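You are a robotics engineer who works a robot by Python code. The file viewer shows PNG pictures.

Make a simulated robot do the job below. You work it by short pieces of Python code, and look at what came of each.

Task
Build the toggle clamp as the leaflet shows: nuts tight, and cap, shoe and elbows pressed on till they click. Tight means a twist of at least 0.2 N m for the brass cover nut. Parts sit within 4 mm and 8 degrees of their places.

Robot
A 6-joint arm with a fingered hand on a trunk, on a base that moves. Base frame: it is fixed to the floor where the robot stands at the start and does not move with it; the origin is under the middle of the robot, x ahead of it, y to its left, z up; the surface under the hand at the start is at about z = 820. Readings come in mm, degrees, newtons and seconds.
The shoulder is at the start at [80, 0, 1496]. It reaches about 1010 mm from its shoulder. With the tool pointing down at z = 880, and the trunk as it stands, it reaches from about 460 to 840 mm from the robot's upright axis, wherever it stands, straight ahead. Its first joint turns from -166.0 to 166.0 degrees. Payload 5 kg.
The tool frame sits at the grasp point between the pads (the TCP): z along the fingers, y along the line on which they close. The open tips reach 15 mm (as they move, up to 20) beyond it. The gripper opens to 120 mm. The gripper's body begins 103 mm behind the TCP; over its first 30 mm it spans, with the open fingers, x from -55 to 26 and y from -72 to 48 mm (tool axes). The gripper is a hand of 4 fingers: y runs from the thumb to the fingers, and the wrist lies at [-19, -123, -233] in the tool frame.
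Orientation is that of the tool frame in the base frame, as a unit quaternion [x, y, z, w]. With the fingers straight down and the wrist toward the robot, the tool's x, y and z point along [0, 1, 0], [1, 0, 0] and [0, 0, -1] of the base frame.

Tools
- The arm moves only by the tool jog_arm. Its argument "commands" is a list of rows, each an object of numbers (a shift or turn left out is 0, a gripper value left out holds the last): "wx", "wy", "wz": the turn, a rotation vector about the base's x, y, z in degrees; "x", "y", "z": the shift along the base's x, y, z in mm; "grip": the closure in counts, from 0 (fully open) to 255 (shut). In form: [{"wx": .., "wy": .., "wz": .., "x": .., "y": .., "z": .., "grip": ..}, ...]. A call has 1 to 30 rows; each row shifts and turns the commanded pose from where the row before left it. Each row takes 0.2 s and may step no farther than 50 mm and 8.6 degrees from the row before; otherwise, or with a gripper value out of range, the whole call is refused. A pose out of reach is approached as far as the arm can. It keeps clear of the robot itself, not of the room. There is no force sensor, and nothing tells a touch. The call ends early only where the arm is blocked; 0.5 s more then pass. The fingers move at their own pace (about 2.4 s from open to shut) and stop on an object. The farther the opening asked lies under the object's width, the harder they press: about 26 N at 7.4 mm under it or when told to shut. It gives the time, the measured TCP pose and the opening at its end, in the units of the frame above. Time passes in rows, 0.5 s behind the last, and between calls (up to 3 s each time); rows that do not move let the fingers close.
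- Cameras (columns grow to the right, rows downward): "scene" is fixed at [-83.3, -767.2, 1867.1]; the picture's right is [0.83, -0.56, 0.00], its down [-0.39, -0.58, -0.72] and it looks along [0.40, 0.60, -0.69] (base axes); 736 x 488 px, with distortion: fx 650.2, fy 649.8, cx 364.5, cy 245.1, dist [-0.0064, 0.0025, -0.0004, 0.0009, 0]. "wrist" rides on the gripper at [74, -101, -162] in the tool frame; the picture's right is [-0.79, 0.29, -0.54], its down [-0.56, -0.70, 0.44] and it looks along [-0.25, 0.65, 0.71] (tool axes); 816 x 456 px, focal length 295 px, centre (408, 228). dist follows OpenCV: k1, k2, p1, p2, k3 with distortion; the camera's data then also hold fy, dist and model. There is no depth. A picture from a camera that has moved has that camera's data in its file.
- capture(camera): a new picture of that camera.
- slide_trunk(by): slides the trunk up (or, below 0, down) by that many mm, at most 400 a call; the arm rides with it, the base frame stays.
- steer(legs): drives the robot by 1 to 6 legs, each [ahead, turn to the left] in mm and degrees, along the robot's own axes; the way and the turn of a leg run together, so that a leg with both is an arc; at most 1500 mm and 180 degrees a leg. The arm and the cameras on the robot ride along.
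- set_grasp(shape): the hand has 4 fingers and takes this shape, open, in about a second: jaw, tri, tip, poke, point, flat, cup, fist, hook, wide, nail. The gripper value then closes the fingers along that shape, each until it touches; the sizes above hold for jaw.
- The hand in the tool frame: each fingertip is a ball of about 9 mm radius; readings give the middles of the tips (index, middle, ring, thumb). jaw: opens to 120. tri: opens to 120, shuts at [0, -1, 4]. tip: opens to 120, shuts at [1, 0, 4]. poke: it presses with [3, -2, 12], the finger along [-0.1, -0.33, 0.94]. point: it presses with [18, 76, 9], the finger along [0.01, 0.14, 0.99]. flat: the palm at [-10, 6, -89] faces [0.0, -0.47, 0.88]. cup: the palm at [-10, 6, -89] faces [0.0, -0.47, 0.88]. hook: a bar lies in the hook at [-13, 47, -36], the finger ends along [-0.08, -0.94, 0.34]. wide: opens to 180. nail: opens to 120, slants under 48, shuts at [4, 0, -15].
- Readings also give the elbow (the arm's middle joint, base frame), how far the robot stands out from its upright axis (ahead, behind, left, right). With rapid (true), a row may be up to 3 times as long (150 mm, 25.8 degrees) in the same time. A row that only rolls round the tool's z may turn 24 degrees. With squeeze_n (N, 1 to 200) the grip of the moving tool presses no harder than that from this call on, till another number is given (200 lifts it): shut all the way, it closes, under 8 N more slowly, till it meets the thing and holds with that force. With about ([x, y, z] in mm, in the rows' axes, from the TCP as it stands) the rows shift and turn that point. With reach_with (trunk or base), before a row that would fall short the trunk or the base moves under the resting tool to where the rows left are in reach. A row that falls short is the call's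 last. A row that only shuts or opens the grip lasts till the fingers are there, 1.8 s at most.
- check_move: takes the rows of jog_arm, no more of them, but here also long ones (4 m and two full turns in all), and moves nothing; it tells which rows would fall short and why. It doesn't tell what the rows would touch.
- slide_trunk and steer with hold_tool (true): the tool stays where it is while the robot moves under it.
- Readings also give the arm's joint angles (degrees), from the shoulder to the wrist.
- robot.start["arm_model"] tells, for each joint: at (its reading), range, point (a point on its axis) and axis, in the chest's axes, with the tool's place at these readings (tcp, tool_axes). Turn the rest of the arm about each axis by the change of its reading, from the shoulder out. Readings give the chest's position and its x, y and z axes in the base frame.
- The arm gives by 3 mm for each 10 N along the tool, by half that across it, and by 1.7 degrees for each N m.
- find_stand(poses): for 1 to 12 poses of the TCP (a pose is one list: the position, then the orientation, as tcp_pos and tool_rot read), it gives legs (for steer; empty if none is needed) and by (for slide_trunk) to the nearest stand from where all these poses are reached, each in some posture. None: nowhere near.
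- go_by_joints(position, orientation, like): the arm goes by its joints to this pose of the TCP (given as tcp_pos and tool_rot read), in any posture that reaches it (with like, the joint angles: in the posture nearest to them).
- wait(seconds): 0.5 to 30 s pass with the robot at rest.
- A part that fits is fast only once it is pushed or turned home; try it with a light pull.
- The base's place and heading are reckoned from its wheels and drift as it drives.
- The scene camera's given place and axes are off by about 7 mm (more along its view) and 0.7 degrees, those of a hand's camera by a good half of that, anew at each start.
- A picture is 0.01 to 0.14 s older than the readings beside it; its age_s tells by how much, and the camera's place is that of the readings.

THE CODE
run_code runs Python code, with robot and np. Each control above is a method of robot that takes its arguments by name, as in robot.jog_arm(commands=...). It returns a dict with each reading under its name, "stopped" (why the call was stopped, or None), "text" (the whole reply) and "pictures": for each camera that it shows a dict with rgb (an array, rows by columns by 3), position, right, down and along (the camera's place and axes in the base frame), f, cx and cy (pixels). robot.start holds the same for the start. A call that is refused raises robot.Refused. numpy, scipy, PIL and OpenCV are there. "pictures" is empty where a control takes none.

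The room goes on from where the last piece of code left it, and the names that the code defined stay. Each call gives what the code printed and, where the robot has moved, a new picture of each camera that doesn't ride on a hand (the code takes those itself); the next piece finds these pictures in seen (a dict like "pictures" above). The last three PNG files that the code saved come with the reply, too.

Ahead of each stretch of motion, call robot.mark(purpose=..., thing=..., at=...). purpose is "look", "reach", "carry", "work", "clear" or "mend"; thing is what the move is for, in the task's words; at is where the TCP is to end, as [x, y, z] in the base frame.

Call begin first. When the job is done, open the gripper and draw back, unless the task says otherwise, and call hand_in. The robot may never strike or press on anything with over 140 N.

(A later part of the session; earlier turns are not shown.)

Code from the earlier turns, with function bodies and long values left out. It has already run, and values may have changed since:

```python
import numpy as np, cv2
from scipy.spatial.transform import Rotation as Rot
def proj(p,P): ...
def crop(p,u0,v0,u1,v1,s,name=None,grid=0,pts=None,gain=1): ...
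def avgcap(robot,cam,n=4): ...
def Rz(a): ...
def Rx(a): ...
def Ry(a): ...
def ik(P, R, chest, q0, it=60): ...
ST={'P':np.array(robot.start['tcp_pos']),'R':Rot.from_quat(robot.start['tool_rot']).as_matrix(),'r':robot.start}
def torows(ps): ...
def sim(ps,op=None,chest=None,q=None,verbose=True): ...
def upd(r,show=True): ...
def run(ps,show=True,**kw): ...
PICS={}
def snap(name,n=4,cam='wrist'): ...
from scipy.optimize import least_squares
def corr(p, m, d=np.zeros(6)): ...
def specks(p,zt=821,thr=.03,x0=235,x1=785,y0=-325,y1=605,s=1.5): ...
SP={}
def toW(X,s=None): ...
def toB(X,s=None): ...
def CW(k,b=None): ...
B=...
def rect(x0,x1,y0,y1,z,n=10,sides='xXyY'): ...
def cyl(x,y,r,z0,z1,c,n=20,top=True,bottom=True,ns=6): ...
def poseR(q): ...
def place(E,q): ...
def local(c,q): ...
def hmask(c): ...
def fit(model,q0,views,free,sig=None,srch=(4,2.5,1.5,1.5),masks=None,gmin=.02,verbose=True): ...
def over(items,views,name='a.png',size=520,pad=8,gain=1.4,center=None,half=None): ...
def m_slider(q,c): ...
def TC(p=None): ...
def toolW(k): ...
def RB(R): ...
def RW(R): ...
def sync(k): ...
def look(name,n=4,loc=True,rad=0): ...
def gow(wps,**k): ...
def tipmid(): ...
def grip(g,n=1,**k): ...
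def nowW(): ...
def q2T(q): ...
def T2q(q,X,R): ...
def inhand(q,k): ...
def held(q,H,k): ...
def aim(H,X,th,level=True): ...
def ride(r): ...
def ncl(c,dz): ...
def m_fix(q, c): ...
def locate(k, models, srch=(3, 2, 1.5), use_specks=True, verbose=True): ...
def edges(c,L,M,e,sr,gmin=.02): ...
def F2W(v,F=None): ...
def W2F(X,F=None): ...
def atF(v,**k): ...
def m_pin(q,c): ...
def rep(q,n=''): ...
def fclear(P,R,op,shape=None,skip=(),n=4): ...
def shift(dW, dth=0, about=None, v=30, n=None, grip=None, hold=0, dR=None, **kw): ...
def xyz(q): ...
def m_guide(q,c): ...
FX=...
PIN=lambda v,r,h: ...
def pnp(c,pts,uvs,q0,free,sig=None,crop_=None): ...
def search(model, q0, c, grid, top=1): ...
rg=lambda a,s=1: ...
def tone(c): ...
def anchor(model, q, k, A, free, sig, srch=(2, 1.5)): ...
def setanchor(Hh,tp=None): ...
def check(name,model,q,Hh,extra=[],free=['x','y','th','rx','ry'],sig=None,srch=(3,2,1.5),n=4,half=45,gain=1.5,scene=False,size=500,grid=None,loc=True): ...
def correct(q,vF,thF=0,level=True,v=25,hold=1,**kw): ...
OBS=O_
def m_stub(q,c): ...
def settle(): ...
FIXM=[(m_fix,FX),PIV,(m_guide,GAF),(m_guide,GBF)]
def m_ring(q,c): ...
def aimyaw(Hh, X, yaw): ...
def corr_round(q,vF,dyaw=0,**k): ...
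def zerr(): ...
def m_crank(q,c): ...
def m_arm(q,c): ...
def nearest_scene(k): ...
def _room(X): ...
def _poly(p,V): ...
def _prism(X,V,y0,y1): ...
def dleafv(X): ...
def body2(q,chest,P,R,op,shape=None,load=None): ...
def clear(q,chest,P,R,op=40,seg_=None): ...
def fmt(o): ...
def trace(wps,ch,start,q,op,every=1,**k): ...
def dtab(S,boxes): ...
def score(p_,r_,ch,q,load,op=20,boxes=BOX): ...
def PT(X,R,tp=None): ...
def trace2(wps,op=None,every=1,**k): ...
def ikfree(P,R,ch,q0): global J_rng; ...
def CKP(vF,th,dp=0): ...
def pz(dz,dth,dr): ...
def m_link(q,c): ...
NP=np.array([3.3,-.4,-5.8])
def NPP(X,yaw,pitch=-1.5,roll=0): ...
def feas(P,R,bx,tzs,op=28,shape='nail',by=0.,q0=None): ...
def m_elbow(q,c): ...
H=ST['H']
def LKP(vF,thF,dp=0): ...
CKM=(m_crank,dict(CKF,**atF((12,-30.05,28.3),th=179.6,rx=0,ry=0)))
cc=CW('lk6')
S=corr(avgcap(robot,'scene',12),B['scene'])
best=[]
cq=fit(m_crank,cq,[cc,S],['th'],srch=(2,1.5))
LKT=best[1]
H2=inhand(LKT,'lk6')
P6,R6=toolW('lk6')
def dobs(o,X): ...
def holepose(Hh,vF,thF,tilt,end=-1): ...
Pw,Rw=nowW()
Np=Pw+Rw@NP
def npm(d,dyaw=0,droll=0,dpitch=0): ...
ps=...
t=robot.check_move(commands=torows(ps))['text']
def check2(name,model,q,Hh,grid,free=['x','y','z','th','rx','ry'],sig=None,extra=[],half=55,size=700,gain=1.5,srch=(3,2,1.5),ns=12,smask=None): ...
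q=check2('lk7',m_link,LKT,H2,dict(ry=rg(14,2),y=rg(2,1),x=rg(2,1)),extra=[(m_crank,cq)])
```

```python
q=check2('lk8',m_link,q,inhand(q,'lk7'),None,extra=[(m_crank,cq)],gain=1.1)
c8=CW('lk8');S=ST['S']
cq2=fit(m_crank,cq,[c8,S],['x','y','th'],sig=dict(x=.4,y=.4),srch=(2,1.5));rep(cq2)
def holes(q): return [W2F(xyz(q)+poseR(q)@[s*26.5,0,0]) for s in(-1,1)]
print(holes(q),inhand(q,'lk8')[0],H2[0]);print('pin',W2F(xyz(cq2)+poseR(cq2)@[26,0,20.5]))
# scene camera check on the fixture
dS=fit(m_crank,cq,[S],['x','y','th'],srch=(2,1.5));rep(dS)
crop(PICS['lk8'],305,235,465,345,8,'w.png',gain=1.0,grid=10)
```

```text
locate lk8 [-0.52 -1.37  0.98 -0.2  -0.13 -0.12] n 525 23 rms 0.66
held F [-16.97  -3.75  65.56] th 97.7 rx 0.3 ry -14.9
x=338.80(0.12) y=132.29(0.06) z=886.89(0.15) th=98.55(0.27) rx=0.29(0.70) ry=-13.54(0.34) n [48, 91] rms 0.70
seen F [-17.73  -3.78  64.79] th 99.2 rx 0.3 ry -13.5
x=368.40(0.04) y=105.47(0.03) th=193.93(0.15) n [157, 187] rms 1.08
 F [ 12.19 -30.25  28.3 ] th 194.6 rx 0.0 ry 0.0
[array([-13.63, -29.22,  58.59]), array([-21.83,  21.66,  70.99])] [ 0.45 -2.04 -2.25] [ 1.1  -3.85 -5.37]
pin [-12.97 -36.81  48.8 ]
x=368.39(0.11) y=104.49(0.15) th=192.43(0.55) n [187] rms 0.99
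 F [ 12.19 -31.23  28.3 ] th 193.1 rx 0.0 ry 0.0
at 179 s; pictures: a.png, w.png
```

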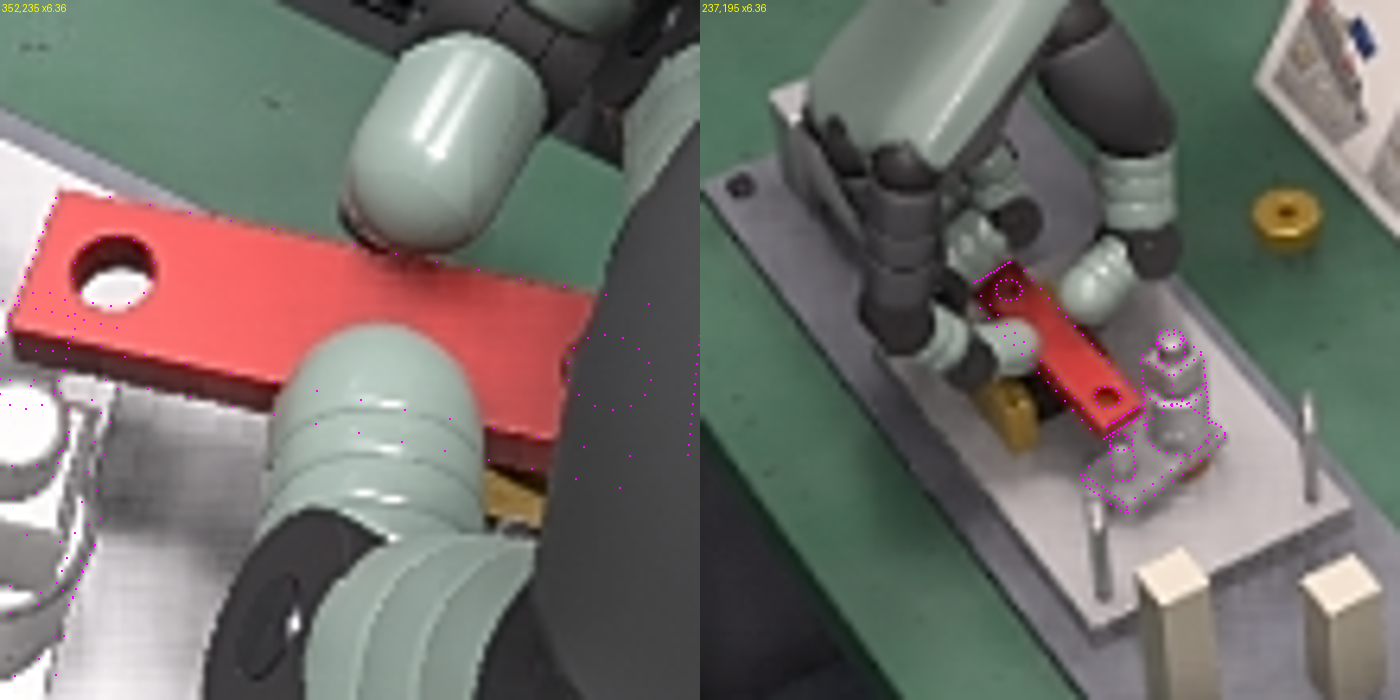

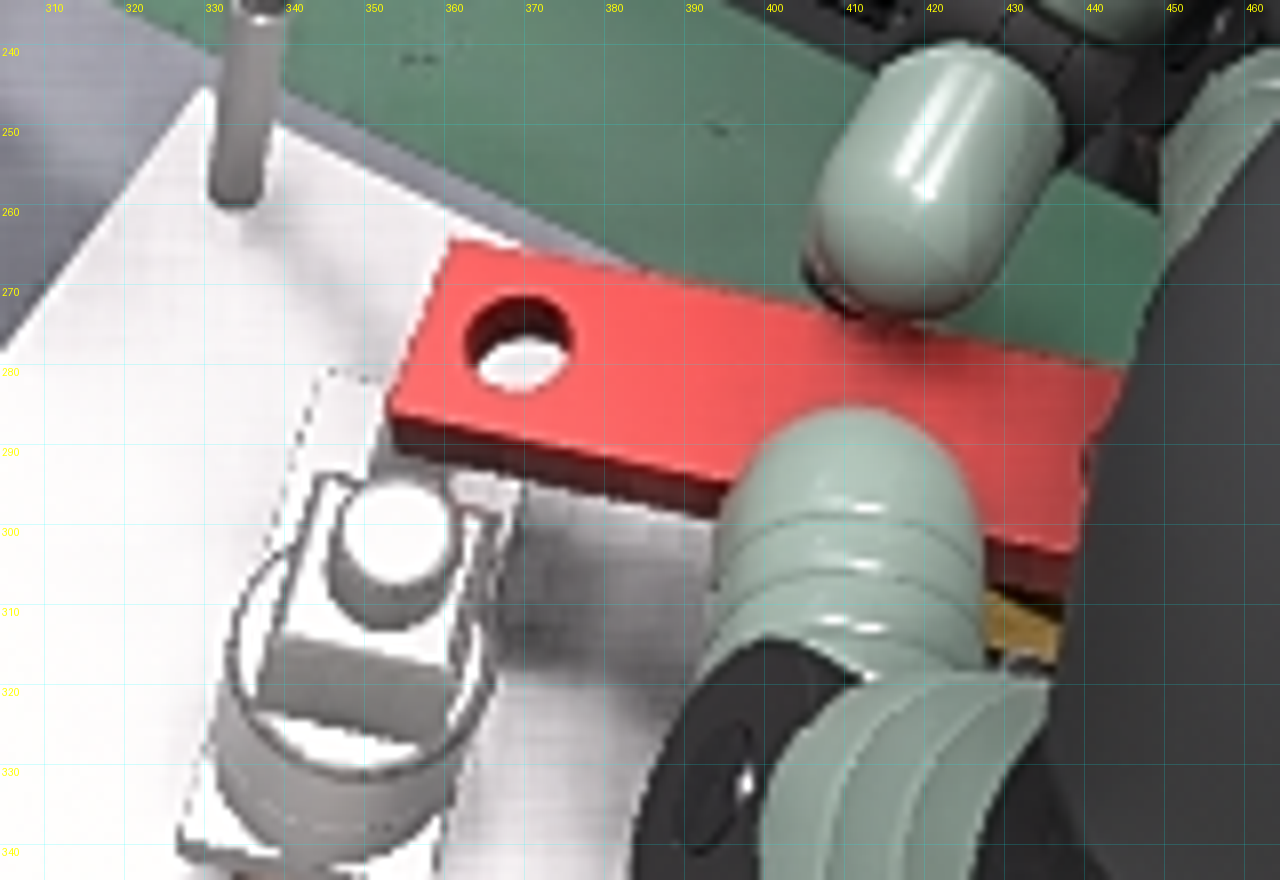

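```python
def scene_off(S,models,ctr,rad=90):
    L=tone(S);M=hmask(S);E=np.concatenate([place(m(q,local(S,q)),q) for m,q in models]);E=E[np.linalg.norm(E[:,:2]-ctr[:2],axis=1)<rad];d=np.zeros(2)
    for sr in(2,1.5,1.2):
        c=dict(S,cx=S['cx']+d[0],cy=S['cy']+d[1]);ok,u,n,w=edges(c,L,M,E,sr)
        def f(d):
            r=(((proj(S,E[:,:3])+d-u)*n).sum(1)*w)[ok]/.3;return np.sign(r)*np.sqrt(np.log1p(r*r))
        d=least_squares(f,d).x
    return d,ok.sum()
S=corr(avgcap(robot,'scene',24),B['scene'])
for ms in([FIXM[0]],FIXM[1:],[(m_crank,cq2)],FIXM+[(m_crank,cq2)]):print(scene_off(S,ms,F2W((0,-30,0)),120))
SO=scene_off(S,FIXM+[(m_crank,cq2)],F2W((0,-30,0)),120)[0]
def scn(n=12):
    S=corr(avgcap(robot,'scene',n),B['scene']);return dict(S,cx=S['cx']+SO[0],cy=S['cy']+SO[1])
S=scn(24)
for i in range(2):
    q=fit(m_link,q,[c8,S],['x','y','z','th','rx','ry'],sig=dict(x=2,y=2,z=2,th=3,rx=2,ry=6),srch=(2,1.5,1.2));rep(q);print(holes(q))
over([(m_link,q)],[S],size=900,half=25,gain=1.3)
```

```text
(array([-0.04, -0.  ]), np.int64(407))
(array([-0.24,  0.11]), np.int64(186))
(array([0.21, 0.32]), np.int64(171))
(array([-0.01,  0.07]), np.int64(758))
x=338.84(0.12) y=132.33(0.06) z=886.90(0.15) th=98.59(0.27) rx=0.19(0.71) ry=-13.22(0.35) n [46, 90] rms 0.68
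 F [-17.69  -3.75  64.8 ] th 99.3 rx 0.2 ry -13.2
[array([-13.55, -29.21,  58.73]), array([-21.83,  21.71,  70.86])]
x=338.85(0.12) y=132.32(0.06) z=886.93(0.15) th=98.58(0.27) rx=0.36(0.70) ry=-13.30(0.35) n [46, 89] rms 0.67
 F [-17.68  -3.76  64.82] th 99.3 rx 0.4 ry -13.3
[array([-13.57, -29.22,  58.73]), array([-21.79,  21.7 ,  70.92])]
at 179 s; pictures: a.png
```

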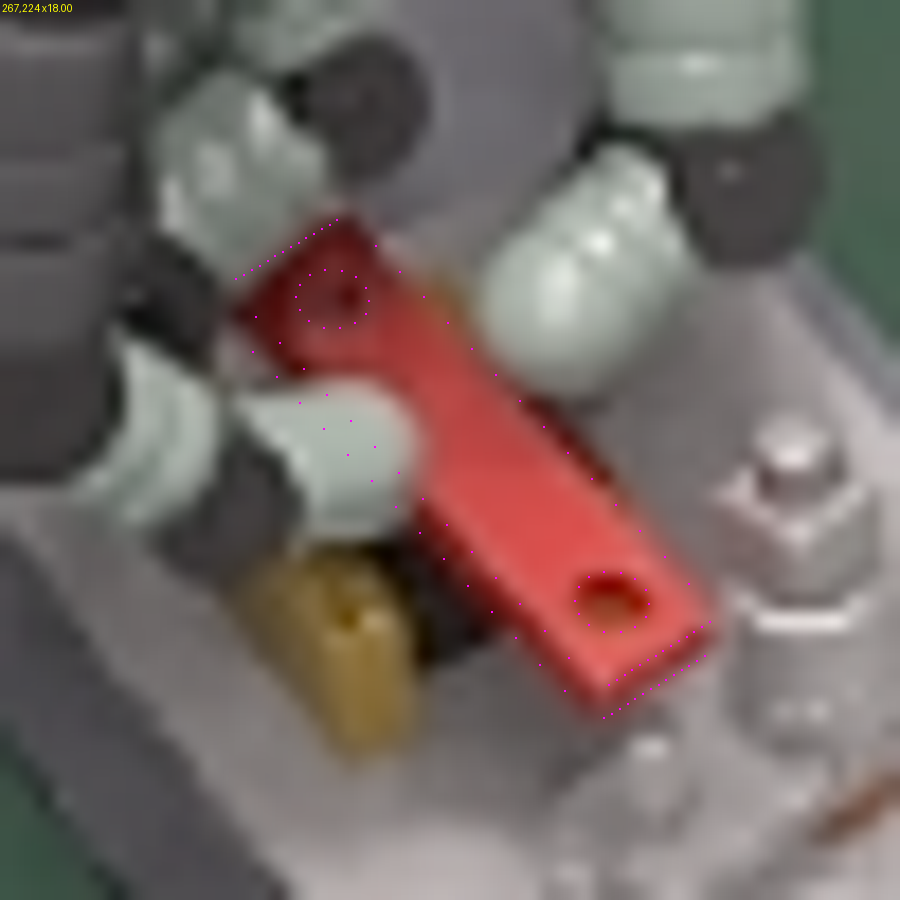

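```python
LKT=q;H2=inhand(q,'lk8')
for nm,v,th,ti in(('now',holes(q)[0],99.3,13.3),('above',(-13,-37.1,51.5),99,13.3),('hook',(-13,-37.1,46),99,13.3),('drag',(-14,-30,45),90,13.3),('end',(-14,-30,42),90,9),('end',(-14,-29.8,40),90,8),('end',(-14,-29.8,38),90,13)):
    P,R=holepose(H2,v,th,ti);print(nm,th,ti,'NP',W2F(P+R@NP),fclear(P,R,13,n=4));feas(P,R,-178,(1525,1515,1505))
```

```text
now 99.3 13.3 NP [-19.3   -5.47  69.07] [(12.5, 'thb1', 'crsq'), (14.5, 'thb1', 'cranktop'), (21.0, 'thb2', 'crank'), (22.5, 'ring', 'stud-1+1')]
 base -178 trunk 1525 [ -23.   38.    0.   37.   -3. -115. -155.] e1 leaf 128(fing) wall 287(wrist) table 119(hand)
 base -178 trunk 1515 [ -23.   37.    0.   40.   -3. -115. -155.] e17 leaf 128(fing) wall 287(wrist) table 119(hand)
 base -178 trunk 1505 [ -23.   36.    0.   44.   -3. -115. -155.] e32 leaf 128(fing) wall 287(wrist) table 119(hand)
above 99 13.3 NP [-18.6  -13.33  61.84] [(1.9, 'thb1', 'crsq'), (6.2, 'thb1', 'cranktop'), (10.5, 'thb2', 'crank'), (21.4, 'thb2', 'guideA')]
 base -178 trunk 1525 [ -22.   38.    0.   35.   -3. -114. -155.] e0 leaf 124(fing) wall 286(wrist) table 112(hand)
 base -178 trunk 1515 [ -22.   37.    0.   39.   -3. -115. -155.] e9 leaf 124(fing) wall 286(wrist) table 112(hand)
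 base -178 trunk 1505 [ -22.   36.    0.   42.   -3. -115. -155.] e24 leaf 124(fing) wall 286(wrist) table 112(hand)
hook 99 13.3 NP [-18.6  -13.33  56.34] [(0.9, 'thb1', 'crsq'), (6.2, 'thb1', 'cranktop'), (6.2, 'thb2', 'crank'), (16.4, 'thb2', 'guideA')]
 base -178 trunk 1525 [ -22.   39.    0.   32.   -3. -112. -155.] e0 leaf 121(fing) wall 286(wrist) table 107(hand)
 base -178 trunk 1515 [ -22.   38.    0.   37.   -3. -115. -155.] e0 leaf 121(fing) wall 286(wrist) table 107(hand)
 base -178 trunk 1505 [ -22.   36.    0.   41.   -3. -115. -155.] e16 leaf 121(fing) wall 286(wrist) table 107(hand)
drag 90 13.3 NP [-15.81  -5.65  55.34] [(3.2, 'thb1', 'crsq'), (7.6, 'thb1', 'crank'), (9.0, 'thb1', 'cranktop'), (12.7, 'idx2', 'guideB')]
 base -178 trunk 1525 [ -20.   45.    0.   19.    2. -105. -148.] e0 leaf 108(wrist) wall 269(wrist) table 106(hand)
 base -178 trunk 1515 [ -20.   42.    0.   28.    2. -111. -147.] e0 leaf 108(wrist) wall 269(wrist) table 106(hand)
 base -178 trunk 1505 [ -20.   40.    0.   33.    2. -114. -147.] e0 leaf 108(wrist) wall 269(wrist) table 106(hand)
end 90 9 NP [-15.81  -4.94  50.49] [(4.9, 'thb1', 'crsq'), (6.3, 'thb1', 'crank'), (6.7, 'ring', 'stud-1+1'), (7.3, 'idx2', 'guideB')]
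 base -178 trunk 1525 [ -22.   44.    0.   22.    0. -108. -145.] e12 leaf 114(wrist) wall 278(wrist) table 96(hand)
 base -178 trunk 1515 [ -22.   49.    0.   10.    0. -102. -145.] e6 leaf 106(wrist) wall 272(wrist) table 96(hand)
 base -178 trunk 1505 [ -22.   46.    0.   19.    0. -108. -145.] e0 leaf 102(wrist) wall 269(wrist) table 96(hand)
end 90 8 NP [-15.81  -4.6   48.05] [(4.8, 'idx2', 'guideB'), (5.4, 'ring', 'stud-1+1'), (5.5, 'thb1', 'crsq'), (5.9, 'thb2', 'guideA')]
 base -178 trunk 1525 [ -22.   43.    0.   22.   -0. -108. -144.] e16 leaf 114(fing) wall 281(wrist) table 92(hand)
 base -178 trunk 1515 [ -22.   45.    0.   19.   -0. -107. -144.] e16 leaf 109(wrist) wall 276(wrist) table 92(hand)
 base -178 trunk 1505 [ -22.   51.    0.    8.   -0. -102. -144.] e2 leaf 102(wrist) wall 271(wrist) table 92(hand)
end 90 13 NP [-15.81  -5.39  48.21] [(3.5, 'thb1', 'crsq'), (4.1, 'thb1', 'crank'), (5.6, 'idx2', 'guideB'), (6.7, 'thb2', 'guideA')]
 base -178 trunk 1525 [ -21.   52.    0.    4.    2.  -97. -148.] e3 leaf 109(wrist) wall 273(wrist) table 98(hand)
 base -178 trunk 1515 [ -21.   45.    0.   21.    2. -107. -147.] e0 leaf 104(wrist) wall 269(wrist) table 98(hand)
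 base -178 trunk 1505 [ -21.   42.    0.   29.    2. -112. -147.] e0 leaf 105(wrist) wall 269(wrist) table 98(hand)
at 179 s; pictures: none, as the robot has not moved
```

```python
for th in(104,):
    P,R=holepose(H2,(-13,-37.1,52.5),th,13.3);print(fclear(P,R,13,n=2));feas(P,R,-178,(1535,1530,1525))
r=robot.slide_trunk(by=-21,hold_tool=True);upd(r)
# commanded pose that corresponds to picture lk8
P8,R8=toolW('lk8');Pc8,Rc8=nowW();dP=Pc8-P8;dRr=Rc8@R8.T;print(dP)
def cmd(P,R): return (toB(P+dP),RB(dRr@R),None)
ps=[cmd(*holepose(H2,v,th,13.3)) for v,th in(((-13.3,-32,58),101),((-13.1,-35.5,56),103),((-13,-37.1,53.5),104),((-13,-37.1,52.5),104),((-13,-37.1,52.5),104))]
sim(ps);t=robot.check_move(commands=torows(ps))['text'];print(t[:300]);assert t.startswith('every row')
robot.mark(purpose='mend',thing='red link',at=[float(v) for v in ps[-1][0]])
run(ps);settle()
def check2(name,model,q,Hh,grid=None,free=['x','y','z','th','rx','ry'],sig=None,extra=[],half=55,size=700,gain=1.3,srch=(3,2,1.5,1.2),ns=16):
    p=snap(name,5);p['seg']=ST['seg'];SP[name]=specks(CW(name),B['tz'],thr=.02);S=scn(ns);ST['S']=S
    q0=held(q,Hh,name);c=CW(name)
    uv=proj(c,place(model(q0,local(c,q0)),q0)[:,:3]);m=np.zeros((456,816),np.uint8);cv2.fillConvexPoly(m,cv2.convexHull(uv.astype(np.int32)),255);p['extra']=cv2.dilate(m,np.ones((5,5)))
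    c=locate(name,FIXM+extra);SP.pop(name);q0=held(q,Hh,name);rep(q0,'held');ST['held']=q0
    if grid:q0=search(model,q0,c,grid)
    q1=fit(model,q0,[c,S],free,srch=srch,sig=sig or dict(x=2,y=2,z=1.5,th=3,rx=2,ry=6));rep(q1,'seen')
    over([(model,q1)]+extra,[c,S],gain=gain,size=size,center=xyz(q1),half=half);return q1
q=check2('lk9',m_link,LKT,H2,extra=[(m_crank,cq2)]);print(holes(ST['held']),holes(q),ST['r']['fingertips'])
```

```text
[(4.9, 'thb1', 'crsq'), (8.2, 'thb1', 'cranktop')]
 base -178 trunk 1535 [ -23.   37.    0.   35.   -5. -113. -159.] e0 leaf 126(fing) wall 297(wrist) table 113(hand)
 base -178 trunk 1530 [ -23.   37.    0.   37.   -6. -114. -159.] e0 leaf 126(fing) wall 297(wrist) table 113(hand)
 base -178 trunk 1525 [ -23.   36.    0.   39.   -6. -115. -159.] e3 leaf 126(fing) wall 297(wrist) table 113(hand)
t 181.6 tcp [334.6 133.1 885.6] err [-1.05  1.52  1.42] [-0.03 -0.29 -0.07] open 8.0 q [-22.7, 47.1, 0.0, 12.8, -2.1, -101.3, -154.1] chest [-177.7, -0.3, 1550.8]  
[ 0.76 -0.7  -0.15]
sim rows 5 ikerr 0.0 {'leaf': (130, 'wrist', 0), 'wall': (287, 'wrist', 0), 'table': (113, 'hand', 3), 'q2': (67, 'col', 4)} q [ -23.21   41.97    0.     22.25   -5.09 -105.24 -158.35]
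every row is in reach
fingertips at the last pose, as now bent (base frame): [[320.0, 121.0, 894.0], [331.0, 156.0, 942.0], [330.0, 179.0, 942.0], [351.0, 128.0, 895.0]]
t 182.8 tcp [330.5 123.  878.4] err [-3.55 -0.11  0.46] [-0.05 -0.08 -0.27] open 8.0 q [-23.2, 40.4, 0.0, 25.7, -5.1, -107.0, -158.3] chest [-178.0, -0.3, 1551.1]  
t 183.3 tcp [330.7 123.1 878.4] err [-3.35 -0.01  0.46] [-0.05 -0.08 -0.27] open 8.0 q [-23.2, 40.4, 0.0, 25.7, -5.1, -107.0, -158.3] chest [-177.9, -0.2, 1551.1]  
locate lk9 [-0.12 -0.68  0.59 -0.28 -0.03 -0.03] n 504 21 rms 0.67
held F [-19.94 -12.77  59.19] th 103.8 rx 0.2 ry -13.4
x=336.84(0.12) y=123.13(0.06) z=880.69(0.16) th=97.90(0.28) rx=2.51(0.71) ry=-13.92(0.37) n [47, 84] rms 0.74
seen F [-19.58 -12.96  58.59] th 98.6 rx 2.5 ry -13.9
[array([-13.78, -37.8 ,  53.07]), array([-26.09,  12.27,  65.32])] [array([-16.02, -38.44,  52.22]), array([-23.14,  12.51,  64.96])] [[5.0, 11.6, -13.8], [-10.2, -2.1, -69.4], [-33.4, -5.1, -77.0], [4.2, -18.7, -16.1]]
at 183 s; pictures: scene, a.png
```

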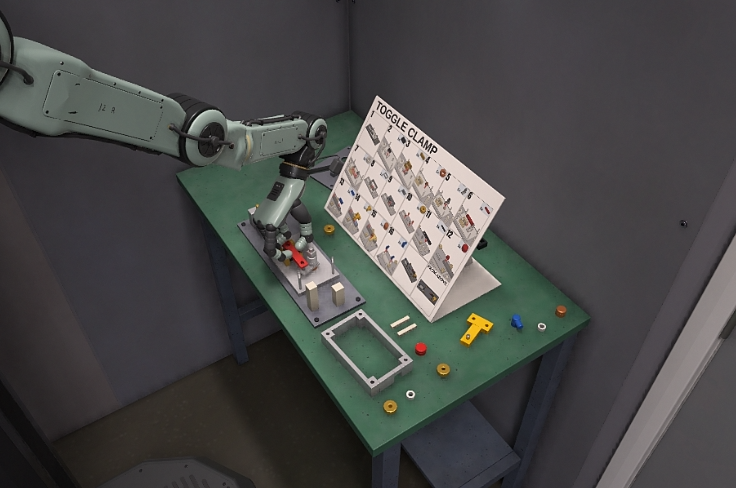

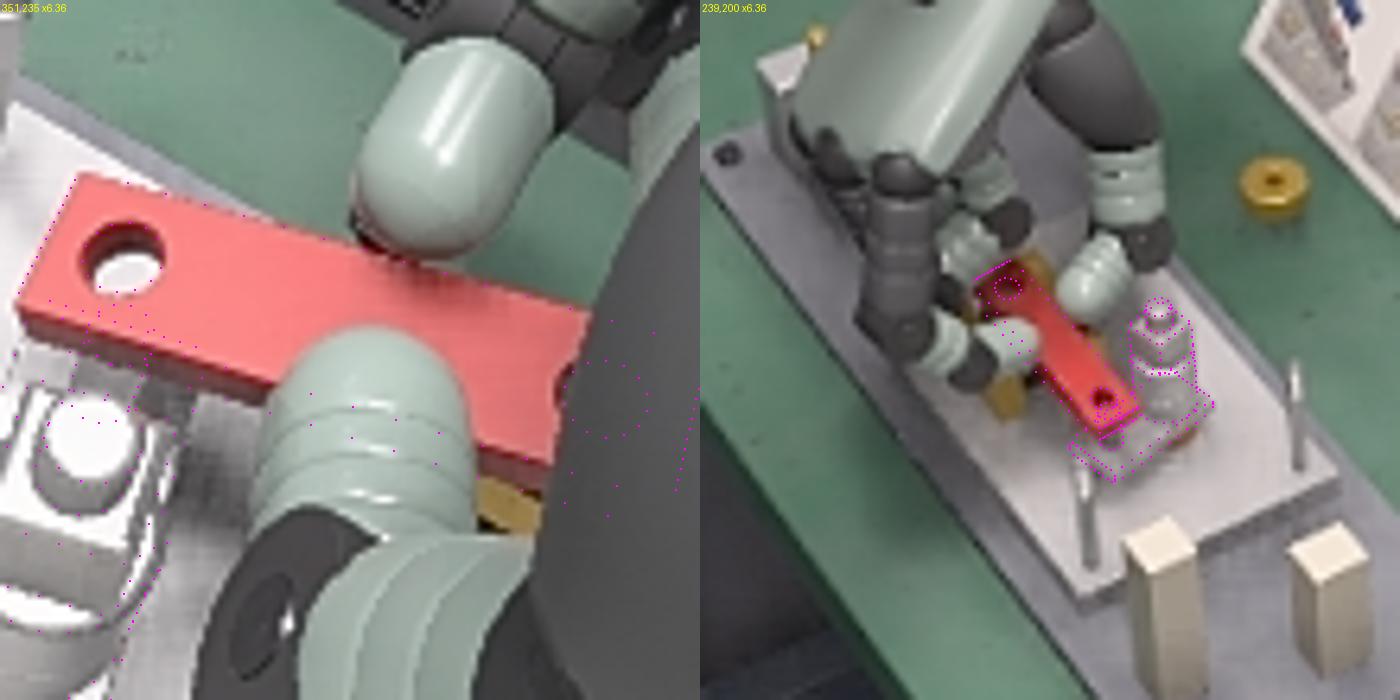

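```python
H2=inhand(q,'lk9');LKT=q
d=F2W((-13,-37.1,52.2))-F2W(holes(q)[0]);d[2]=0;print(d)
P0=ST['P'].copy();R_=ST['R']
print(fclear(toW(P0+d+[0,0,-5]),RW(R_),16,n=2))
ps=[(P0+d*.7+[0,0,-.3],R_,None),(P0+d+[0,0,-1],R_,None),(P0+d+[0,0,-1.3],R_,None),(P0+d+[0,0,-1.3],R_,None)]
run(ps)
q=check2('lk10',m_link,LKT,H2,extra=[(m_crank,cq2)]);print(holes(ST['held']),holes(q),ST['r']['fingertips'])
```

```text
[3.03 1.3  0.  ]
[(4.2, 'thb1', 'crsq'), (8.0, 'thb2', 'crank')]
t 184.3 tcp [336.4 125.1 878.1] err [-0.68  0.69  1.46] [-0.04 -0.24 -0.24] open 8.0 q [-23.2, 43.4, 0.0, 19.5, -5.1, -103.7, -158.0] chest [-177.7, -0.1, 1551.1]  
locate lk10 [-0.02 -1.03  0.15 -0.05 -0.13 -0.04] n 486 21 rms 0.65
held F [-15.41 -11.36  57.66] th 98.6 rx 2.5 ry -13.9
x=341.08(0.11) y=124.65(0.06) z=879.97(0.15) th=97.52(0.26) rx=3.28(0.72) ry=-14.57(0.34) n [48, 95] rms 0.69
seen F [-15.36 -11.39  57.86] th 98.2 rx 3.3 ry -14.6
[array([-11.85, -36.84,  51.3 ]), array([-18.96,  14.12,  64.02])] [array([-12.08, -36.83,  51.21]), array([-18.64,  14.05,  64.52])] [[5.0, 11.6, -13.8], [-10.2, -2.1, -69.4], [-33.4, -5.1, -77.0], [3.3, -19.4, -15.7]]
at 184 s; pictures: scene, a.png
```

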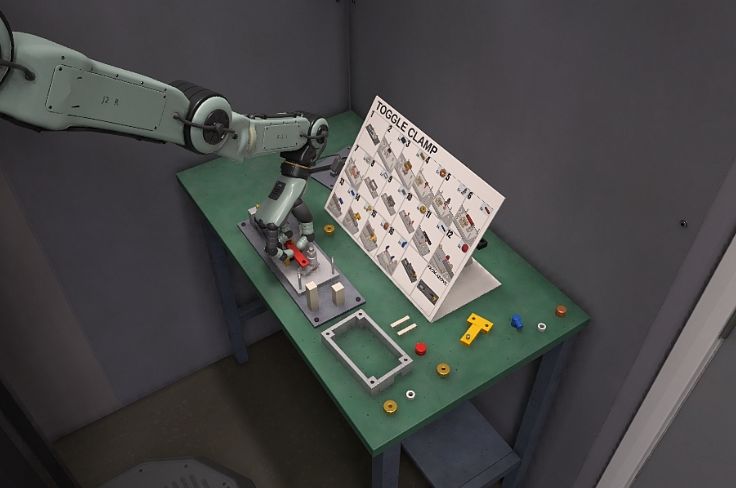

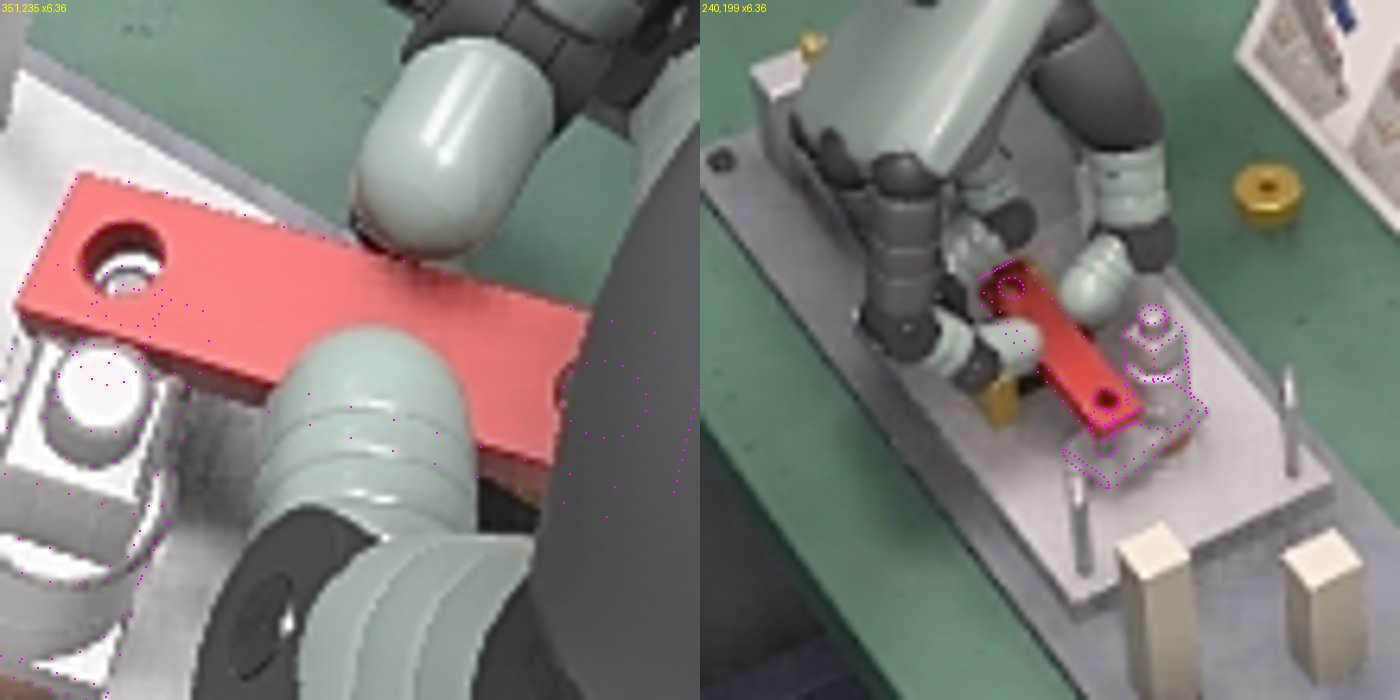

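```python
H2=inhand(q,'lk10');LKT=q
P0=ST['P'].copy();R_=ST['R'];d=np.array([-.6,-.2,0])
ps=[(P0+d+[0,0,-z],R_,None) for z in(.7,2,3.5,5,5.5)]
t=robot.check_move(commands=torows(ps))['text'];print(t[:300]);assert t.startswith('every row')
run(ps)
q=check2('lk11',m_link,LKT,H2,extra=[(m_crank,cq2)]);print(holes(ST['held']),holes(q),ST['r']['fingertips'])
crop(PICS['lk11'],335,250,405,330,10,'w.png',gain=1.0,grid=10)
```

```text
every row is in reach
fingertips at the last pose, as now bent (base frame): [[323.0, 122.0, 887.0], [333.0, 157.0, 935.0], [332.0, 180.0, 935.0], [353.0, 129.0, 888.0]]
t 185.9 tcp [333.1 123.8 873.1] err [-3.38 -0.41  1.96] [-0.05 -0.08 -0.27] open 8.0 q [-23.2, 44.7, 0.0, 15.8, -5.0, -101.4, -157.8] chest [-177.9, -0.2, 1550.6]  
locate lk11 [-0.42  0.28  0.24 -0.19 -0.13  0.05] n 483 21 rms 0.64
held F [-17.42 -12.12  52.7 ] th 98.2 rx 3.3 ry -14.6
x=338.95(0.12) y=124.44(0.06) z=874.49(0.16) th=100.14(0.28) rx=1.63(0.74) ry=-14.73(0.37) n [45, 98] rms 0.81
seen F [-17.49 -11.63  52.39] th 100.8 rx 1.6 ry -14.7
[array([-14.15, -37.56,  46.04]), array([-20.69,  13.32,  59.35])] [array([-12.86, -36.84,  45.65]), array([-22.11,  13.57,  59.12])] [[5.0, 11.6, -13.8], [-10.2, -2.1, -69.4], [-33.4, -5.1, -77.0], [3.3, -19.4, -15.7]]
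at 186 s; pictures: scene, a.png, w.png
```

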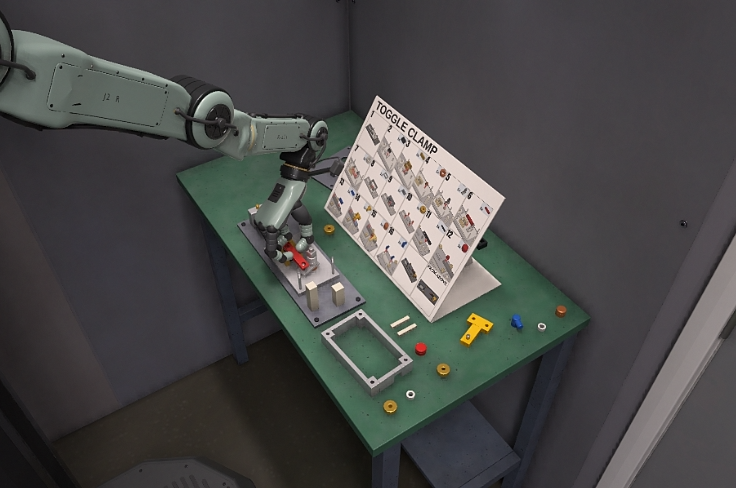

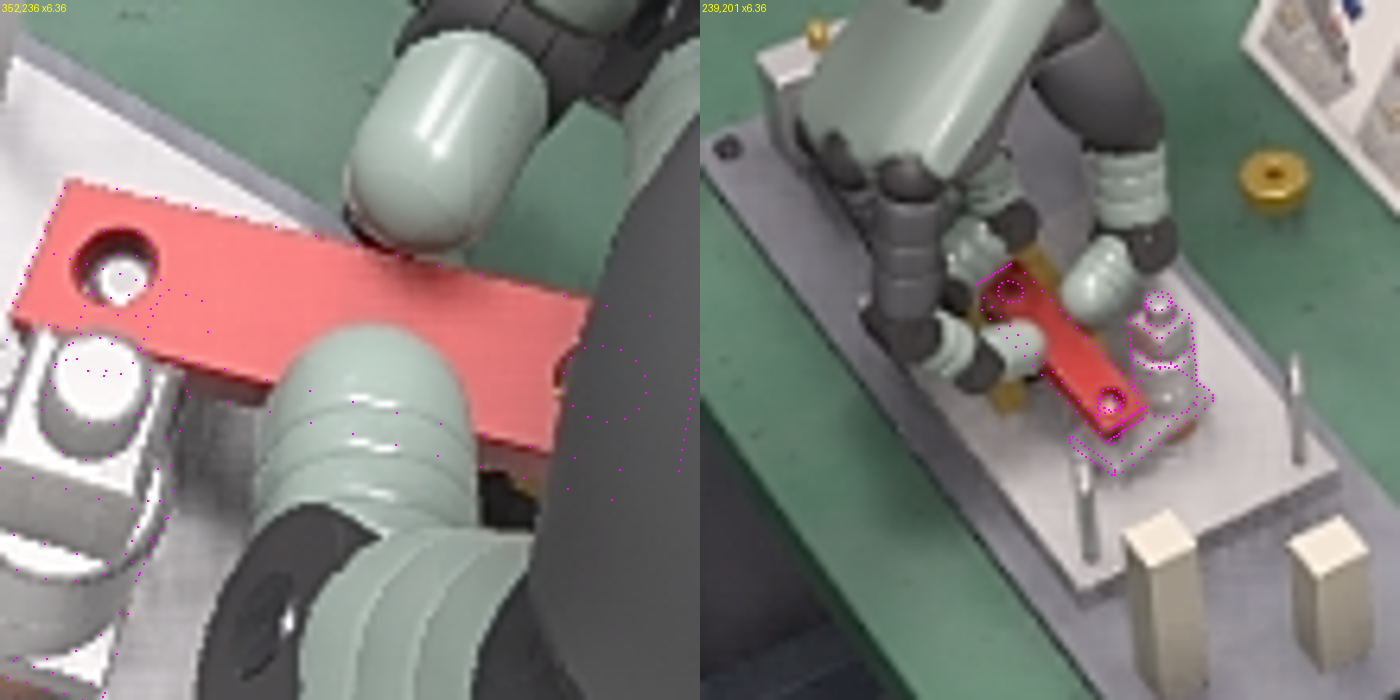

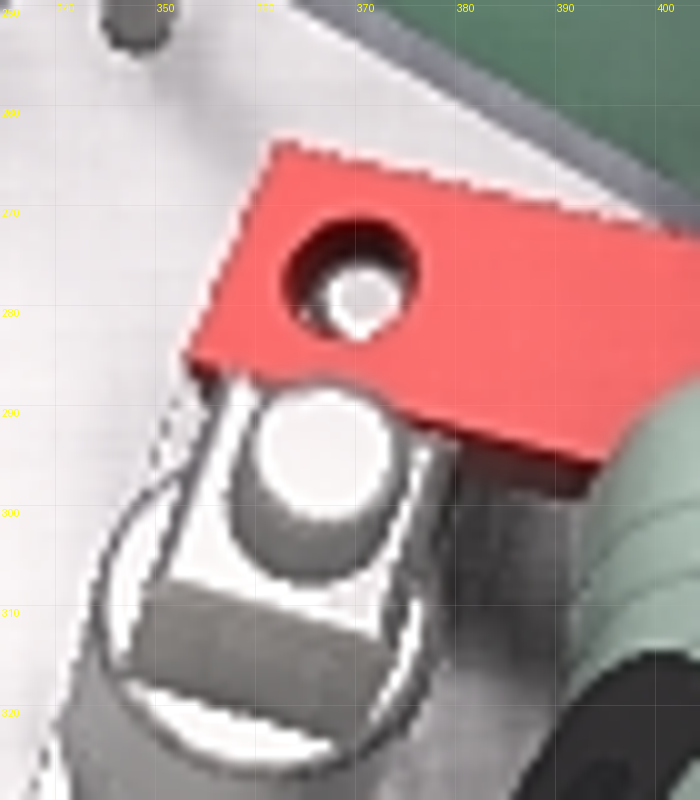

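```python
print(ST['r']['trunk travel left (down, up)'],ST['r']['chest position'])
H3=inhand(q,'lk11');LKT=q
P8,R8=toolW('lk11');Pc8,Rc8=nowW();dP=Pc8-P8;dRr=Rc8@R8.T;print(dP)
dP=dP*.5+np.array([.5,-.3,-.3])
ps=[cmd(*holepose(H3,v,th,14.5)) for v,th in(((-13.2,-35.5,45.3),99),((-13.6,-33.5,45),96),((-13.9,-31.3,44.8),93),((-14,-29.6,44.5),90.5),((-14,-29.3,44.5),90),((-14,-29.3,44.5),90))]
sim(ps);t=robot.check_move(commands=torows(ps))['text'];print(t[:400])
ps2=ps+[cmd(*holepose(H3,(-14,-29.3,z),90,14.5)) for z in(41,38,35)]
print(robot.check_move(commands=torows(ps2))['text'][:400])
```

```text
[-830.0, 10.0] [-177.9, -0.2, 1550.6]
[ 1.78  0.22 -1.45]
sim rows 6 ikerr 36.0 {'leaf': (126, 'fing', 5), 'wall': (285, 'wrist', 3), 'table': (105, 'hand', 5), 'q2': (68, 'col', 5)} q [ -21.43   42.59    0.     21.54    0.38 -103.9  -149.56]
every row is in reach
fingertips at the last pose, as now bent (base frame): [[325.0, 133.0, 886.0], [341.0, 165.0, 934.0], [344.0, 188.0, 934.0], [356.0, 134.0, 888.0]]
would fall short: row 8 (row 8: the arm is stretched; short by 5.0 mm and 0.0 degrees; the last pose is in reach with the trunk moved by -50.0 mm; with reach_with the robot looks for a place from which the rows are in reach)
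fingertips at the last pose, as now bent (base frame): [[325.0, 133.0, 877.0], [341.0, 165.0, 925.0], [344.0, 188.0, 924.0], [356.0, 134.0, 879.0]]
at 186 s; pictures: scene
```

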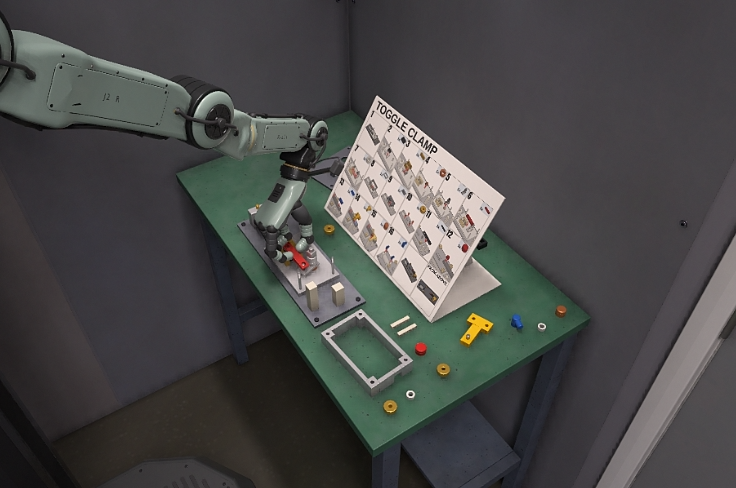

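```python
def holepose(Hh,vF,thF,tilt,end=-1,rx=0):
    Rl=Rz(thF+FX['th'])@Rx(rx)@Ry(-tilt);X=F2W(vF)-Rl@np.array([26.5*end,0,0]);R=Rl@Hh[1].T;return X-R@Hh[0],R
qn=np.array(ST['r']['joint angles'])
for rx in(-4,-2,0,2,4,6):
    P,R=holepose(H3,(-14,-29.3,44.5),90,14.5,rx=rx);p_,r_,_=cmd(P,R)
    o=[]
    for t in(1550.6,1535):
        q_,e=ik(p_,r_,np.array([-178,0,t,0]),qn,it=200);o.append('%s e%.0f'%(q_.round(0),e))
    print(rx,*o,fclear(P,R,14,n=2))
```

```text
-4 [ -22.   40.    0.   28.   -0. -103. -148.] e0 [ -22.   37.    0.   36.   -1. -109. -148.] e0 [(5.4, 'thb1', 'crsq'), (10.6, 'thb1', 'cranktop')]
-2 [ -22.   47.    0.   11.   -0.  -96. -149.] e1 [ -22.   40.    0.   29.   -0. -107. -149.] e0 [(5.3, 'thb1', 'crsq'), (10.7, 'thb2', 'crank')]
0 [ -21.   43.    0.   22.    0. -104. -150.] e10 [ -21.   48.    0.   11.    0.  -99. -150.] e0 [(5.3, 'thb1', 'crsq'), (10.1, 'thb2', 'crank')]
2 [ -21.   42.    0.   22.    1. -106. -150.] e19 [ -21.   45.    0.   19.    1. -106. -150.] e16 [(5.4, 'thb1', 'crsq'), (9.6, 'thb2', 'crank')]
4 [ -21.   42.    0.   22.    1. -108. -151.] e27 [ -21.   43.    0.   22.    1. -109. -151.] e18 [(5.6, 'thb1', 'crsq'), (9.1, 'thb2', 'crank')]
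6 [ -21.   43.    0.   22.    1. -110. -151.] e35 [ -21.   43.    0.   22.    1. -111. -151.] e26 [(5.8, 'thb1', 'crsq'), (8.6, 'thb2', 'crank')]
at 186 s; pictures: none, as the robot has not moved
```

```python
ps=[cmd(*holepose(H3,v,th,14.5,rx=rx)) for v,th,rx in(((-13.2,-35.5,45.4),99,.5),((-13.6,-33.5,45.3),96.5,-.5),((-13.9,-31.5,45.2),93.5,-1.7),((-14,-30,45.1),91,-2.7),((-14,-29.4,45),90,-3),((-14,-29.4,45),90,-3))]
sim(ps);t=robot.check_move(commands=torows(ps))['text'];assert t.startswith('every row')
robot.mark(purpose='mend',thing='red link',at=[float(v) for v in ps[-1][0]])
run(ps)
cq3=dict(cq2,th=181)
q=check2('lk12',m_link,LKT,H3,grid=dict(th=rg(4,1),x=rg(2,1),y=rg(2,1)));print(holes(ST['held']),holes(q),ST['r']['fingertips'])
c_=CW('lk12');cq3=search(m_crank,cq3,c_,dict(th=rg(14,1)));cq3=fit(m_crank,cq3,[c_,ST['S']],['th'],srch=(2,1.5));rep(cq3)
over([(m_link,q),(m_crank,cq3)],[c_,ST['S']],size=700,half=55,gain=1.2,center=xyz(q))
```

```text
sim rows 6 ikerr 0.4 {'leaf': (128, 'fing', 3), 'wall': (288, 'wrist', 4), 'table': (104, 'hand', 5), 'q2': (67, 'col', 5)} q [ -21.85   41.96    0.     22.67   -0.25 -101.78 -148.64]
t 187.2 tcp [337.3 132.1 872.3] err [-2.05 -0.    1.68] [-0.16  0.17 -0.15] open 8.0 q [-21.8, 40.9, 0.0, 25.1, -0.2, -103.2, -148.5] chest [-179.0, 1.1, 1549.4]  
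locate lk12 [ 0.2  -0.13  0.72 -0.15 -0.15  0.06] n 383 21 rms 0.62
held F [-13.67  -3.93  51.47] th 90.1 rx -2.7 ry -14.5
x=343.01(0.12) y=131.88(0.06) z=874.16(0.16) th=88.91(0.29) rx=-0.13(0.74) ry=-15.38(0.37) n [46, 92] rms 0.78
seen F [-13.51  -4.14  52.06] th 89.6 rx -0.1 ry -15.4
[array([-13.32, -29.59,  44.85]), array([-14.02,  21.73,  58.08])] [array([-13.68, -29.69,  45.03]), array([-13.34,  21.41,  59.09])] [[5.0, 11.6, -13.8], [-10.2, -2.1, -69.4], [-33.4, -5.1, -77.0], [3.3, -19.4, -15.7]]
th=182.38(0.17) n [150, 184] rms 1.13
 F [ 12.19 -30.25  28.3 ] th 183.1 rx 0.0 ry 0.0
at 187 s; pictures: scene, a.png
```

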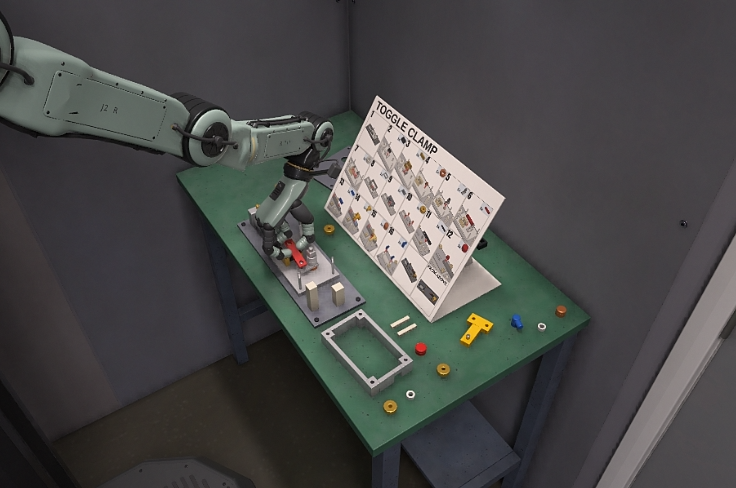

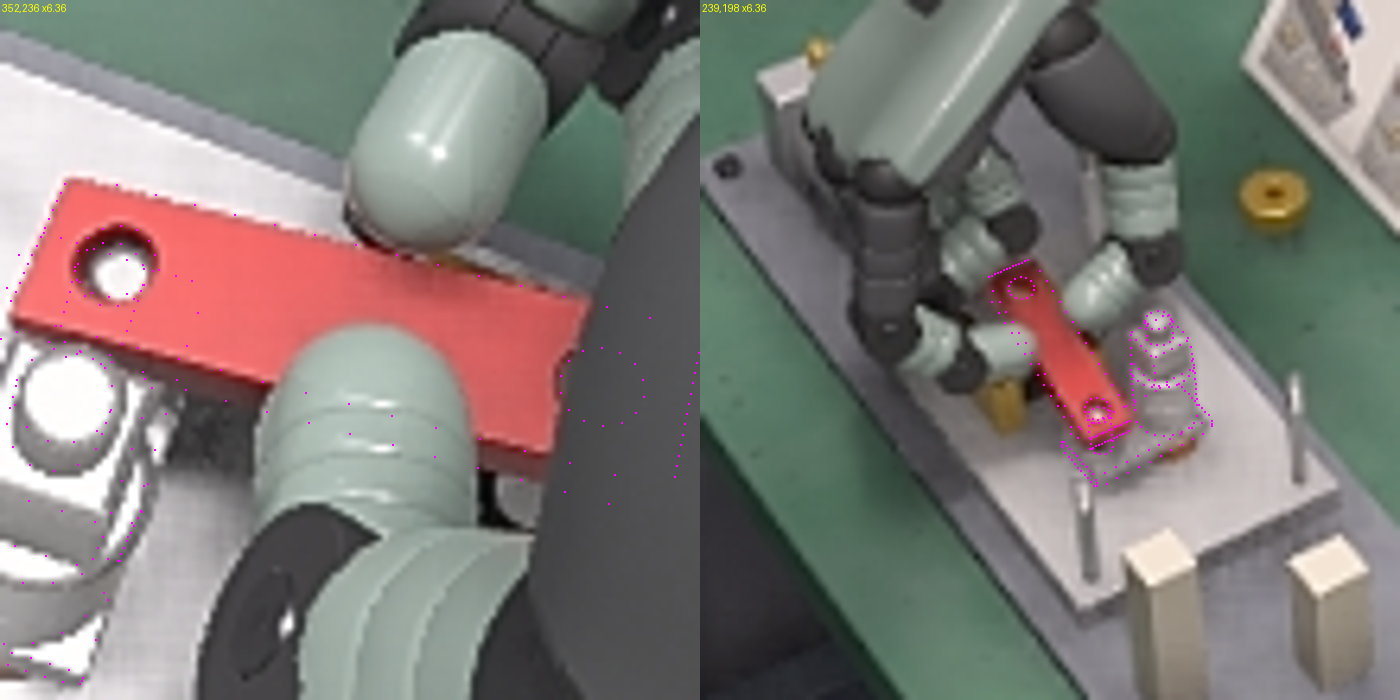

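```python
H4=inhand(q,'lk12');LKT=q
P8,R8=toolW('lk12');Pc8,Rc8=nowW();dP=Pc8-P8;dRr=Rc8@R8.T;print(dP)
qn=np.array(ST['r']['joint angles'])
for rx in(-2,-4):
  for ti,z in((12,53.5),(9,50),(9,47),(12,50)):
    P,R=holepose(H4,(-14.1,22.6,z),90,ti,end=1,rx=rx);p_,r_,_=cmd(P,R)
    q_,e=ik(p_,r_,np.array([-179,1,1549.4,0]),qn,it=200);print(rx,ti,z,q_.round(0),round(e),W2F(P+R@NP),fclear(P,R,14,n=3),robot.check_move(commands=torows([(p_,r_,None)]))['text'][:60].split('\n')[0])
```

```text
[ 0.72  0.01 -0.88]
-2 12 53.5 [ -23.   44.    0.   18.   -3.  -99. -146.] 0 [-16.67  -4.57  52.19] [(7.2, 'thb1', 'crsq'), (7.5, 'idx2', 'guideB'), (9.1, 'ring', 'stud-1+1')] every row is in reach
-2 9 50 [ -24.   44.    0.   17.   -4.  -99. -144.] 40 [-16.72  -4.6   50.11] [(5.2, 'idx2', 'guideB'), (6.7, 'ring', 'stud-1+1'), (8.1, 'thb1', 'crsq')] would fall short: row 1 (row 1: the arm is stretched; short 
-2 9 47 [ -24.   42.    0.   21.   -4. -101. -144.] 10 [-16.72  -4.6   47.11] [(2.2, 'idx2', 'guideB'), (5.2, 'ring', 'stud-1+1'), (6.1, 'thb2', 'guideA')] would fall short: row 1 (row 1: the arm is stretched; short 
-2 12 50 [ -23.   46.    0.   12.   -3.  -95. -146.] 1 [-16.67  -4.57  48.69] [(4.0, 'idx2', 'guideB'), (7.2, 'thb1', 'crsq'), (7.9, 'thb2', 'guideA')] every row is in reach
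-4 12 53.5 [ -24.   38.    0.   29.   -3. -103. -145.] 0 [-16.62  -4.57  52.1 ] [(6.8, 'idx2', 'guideB'), (7.3, 'thb1', 'crsq'), (9.2, 'ring', 'stud-1+1')] every row is in reach
-4 9 50 [ -25.   45.    0.   14.   -5.  -95. -143.] 0 [-16.72  -4.6   50.02] [(4.5, 'idx2', 'guideB'), (6.5, 'ring', 'stud-1+1'), (8.1, 'thb1', 'crsq')] every row is in reach
-4 9 47 [ -25.   47.    0.    9.   -5.  -93. -142.] 1 [-16.72  -4.6   47.02] [(1.5, 'idx2', 'guideB'), (5.1, 'ring', 'stud-1+1'), (6.4, 'mid', 'spin')] every row is in reach
-4 12 50 [ -24.   39.    0.   27.   -3. -101. -145.] 0 [-16.62  -4.57  48.6 ] [(3.4, 'idx2', 'guideB'), (7.3, 'thb1', 'crsq'), (8.3, 'thb2', 'guideA')] every row is in reach
at 187 s; pictures: scene
```

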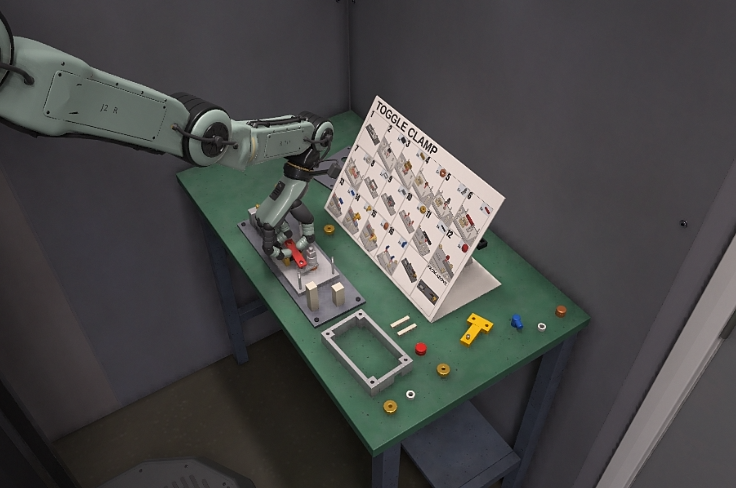

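```python
ps=[cmd(*holepose(H4,v,th,ti,end=1,rx=rx)) for v,th,ti,rx in(((-13.6,21.8,57.3),89.8,14.2,-.8),((-13.9,22.2,55),90,12.7,-1.6),((-14.0,22.5,53),90,11.5,-2.3),((-14.0,22.6,52.3),90,11,-2.5),((-14.0,22.6,52.3),90,11,-2.5))]
sim(ps);t=robot.check_move(commands=torows(ps))['text'];assert t.startswith('every row')
run(ps)
q=check2('lk13',m_link,LKT,H4);print(holes(ST['held']),holes(q),ST['r']['fingertips'])
c_=CW('lk13');cq3=fit(m_crank,cq3,[c_,ST['S']],['th'],srch=(2,1.5));rep(cq3)
over([(m_link,q),(m_crank,cq3)],[c_,ST['S']],size=700,half=55,gain=1.2,center=xyz(q))
```

```text
sim rows 5 ikerr 0.0 {'leaf': (127, 'fing', 3), 'wall': (291, 'wrist', 0), 'table': (92, 'hand', 3), 'q2': (67, 'col', 0)} q [ -23.68   45.12    0.     14.7    -3.33  -96.65 -144.78]
t 188.4 tcp [338.  131.9 867. ] err [-1.18 -0.74  1.27] [-0.03  0.12 -0.05] open 8.0 q [-23.8, 42.5, 0.0, 20.3, -3.2, -99.7, -144.8] chest [-178.8, 1.3, 1549.4]  
locate lk13 [-1.49  0.14  1.19 -0.08 -0.15  0.02] n 394 21 rms 0.62
held F [-13.99  -3.57  47.16] th 90.1 rx -2.4 ry -11.0
x=343.32(0.12) y=132.42(0.06) z=870.76(0.17) th=88.73(0.28) rx=-3.17(0.73) ry=-12.02(0.38) n [48, 100] rms 0.93
seen F [-13.21  -3.6   48.65] th 89.4 rx -3.2 ry -12.0
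[array([-13.74, -29.58,  42.09]), array([-14.23,  22.44,  52.23])] [array([-13.17, -29.52,  43.14]), array([-13.25,  22.32,  54.16])] [[5.0, 11.6, -13.8], [-10.2, -2.1, -69.4], [-33.4, -5.1, -77.0], [3.3, -19.4, -15.7]]
th=182.06(0.15) n [172, 187] rms 1.11
 F [ 12.19 -30.25  28.3 ] th 182.7 rx 0.0 ry 0.0
at 188 s; pictures: scene, a.png
```

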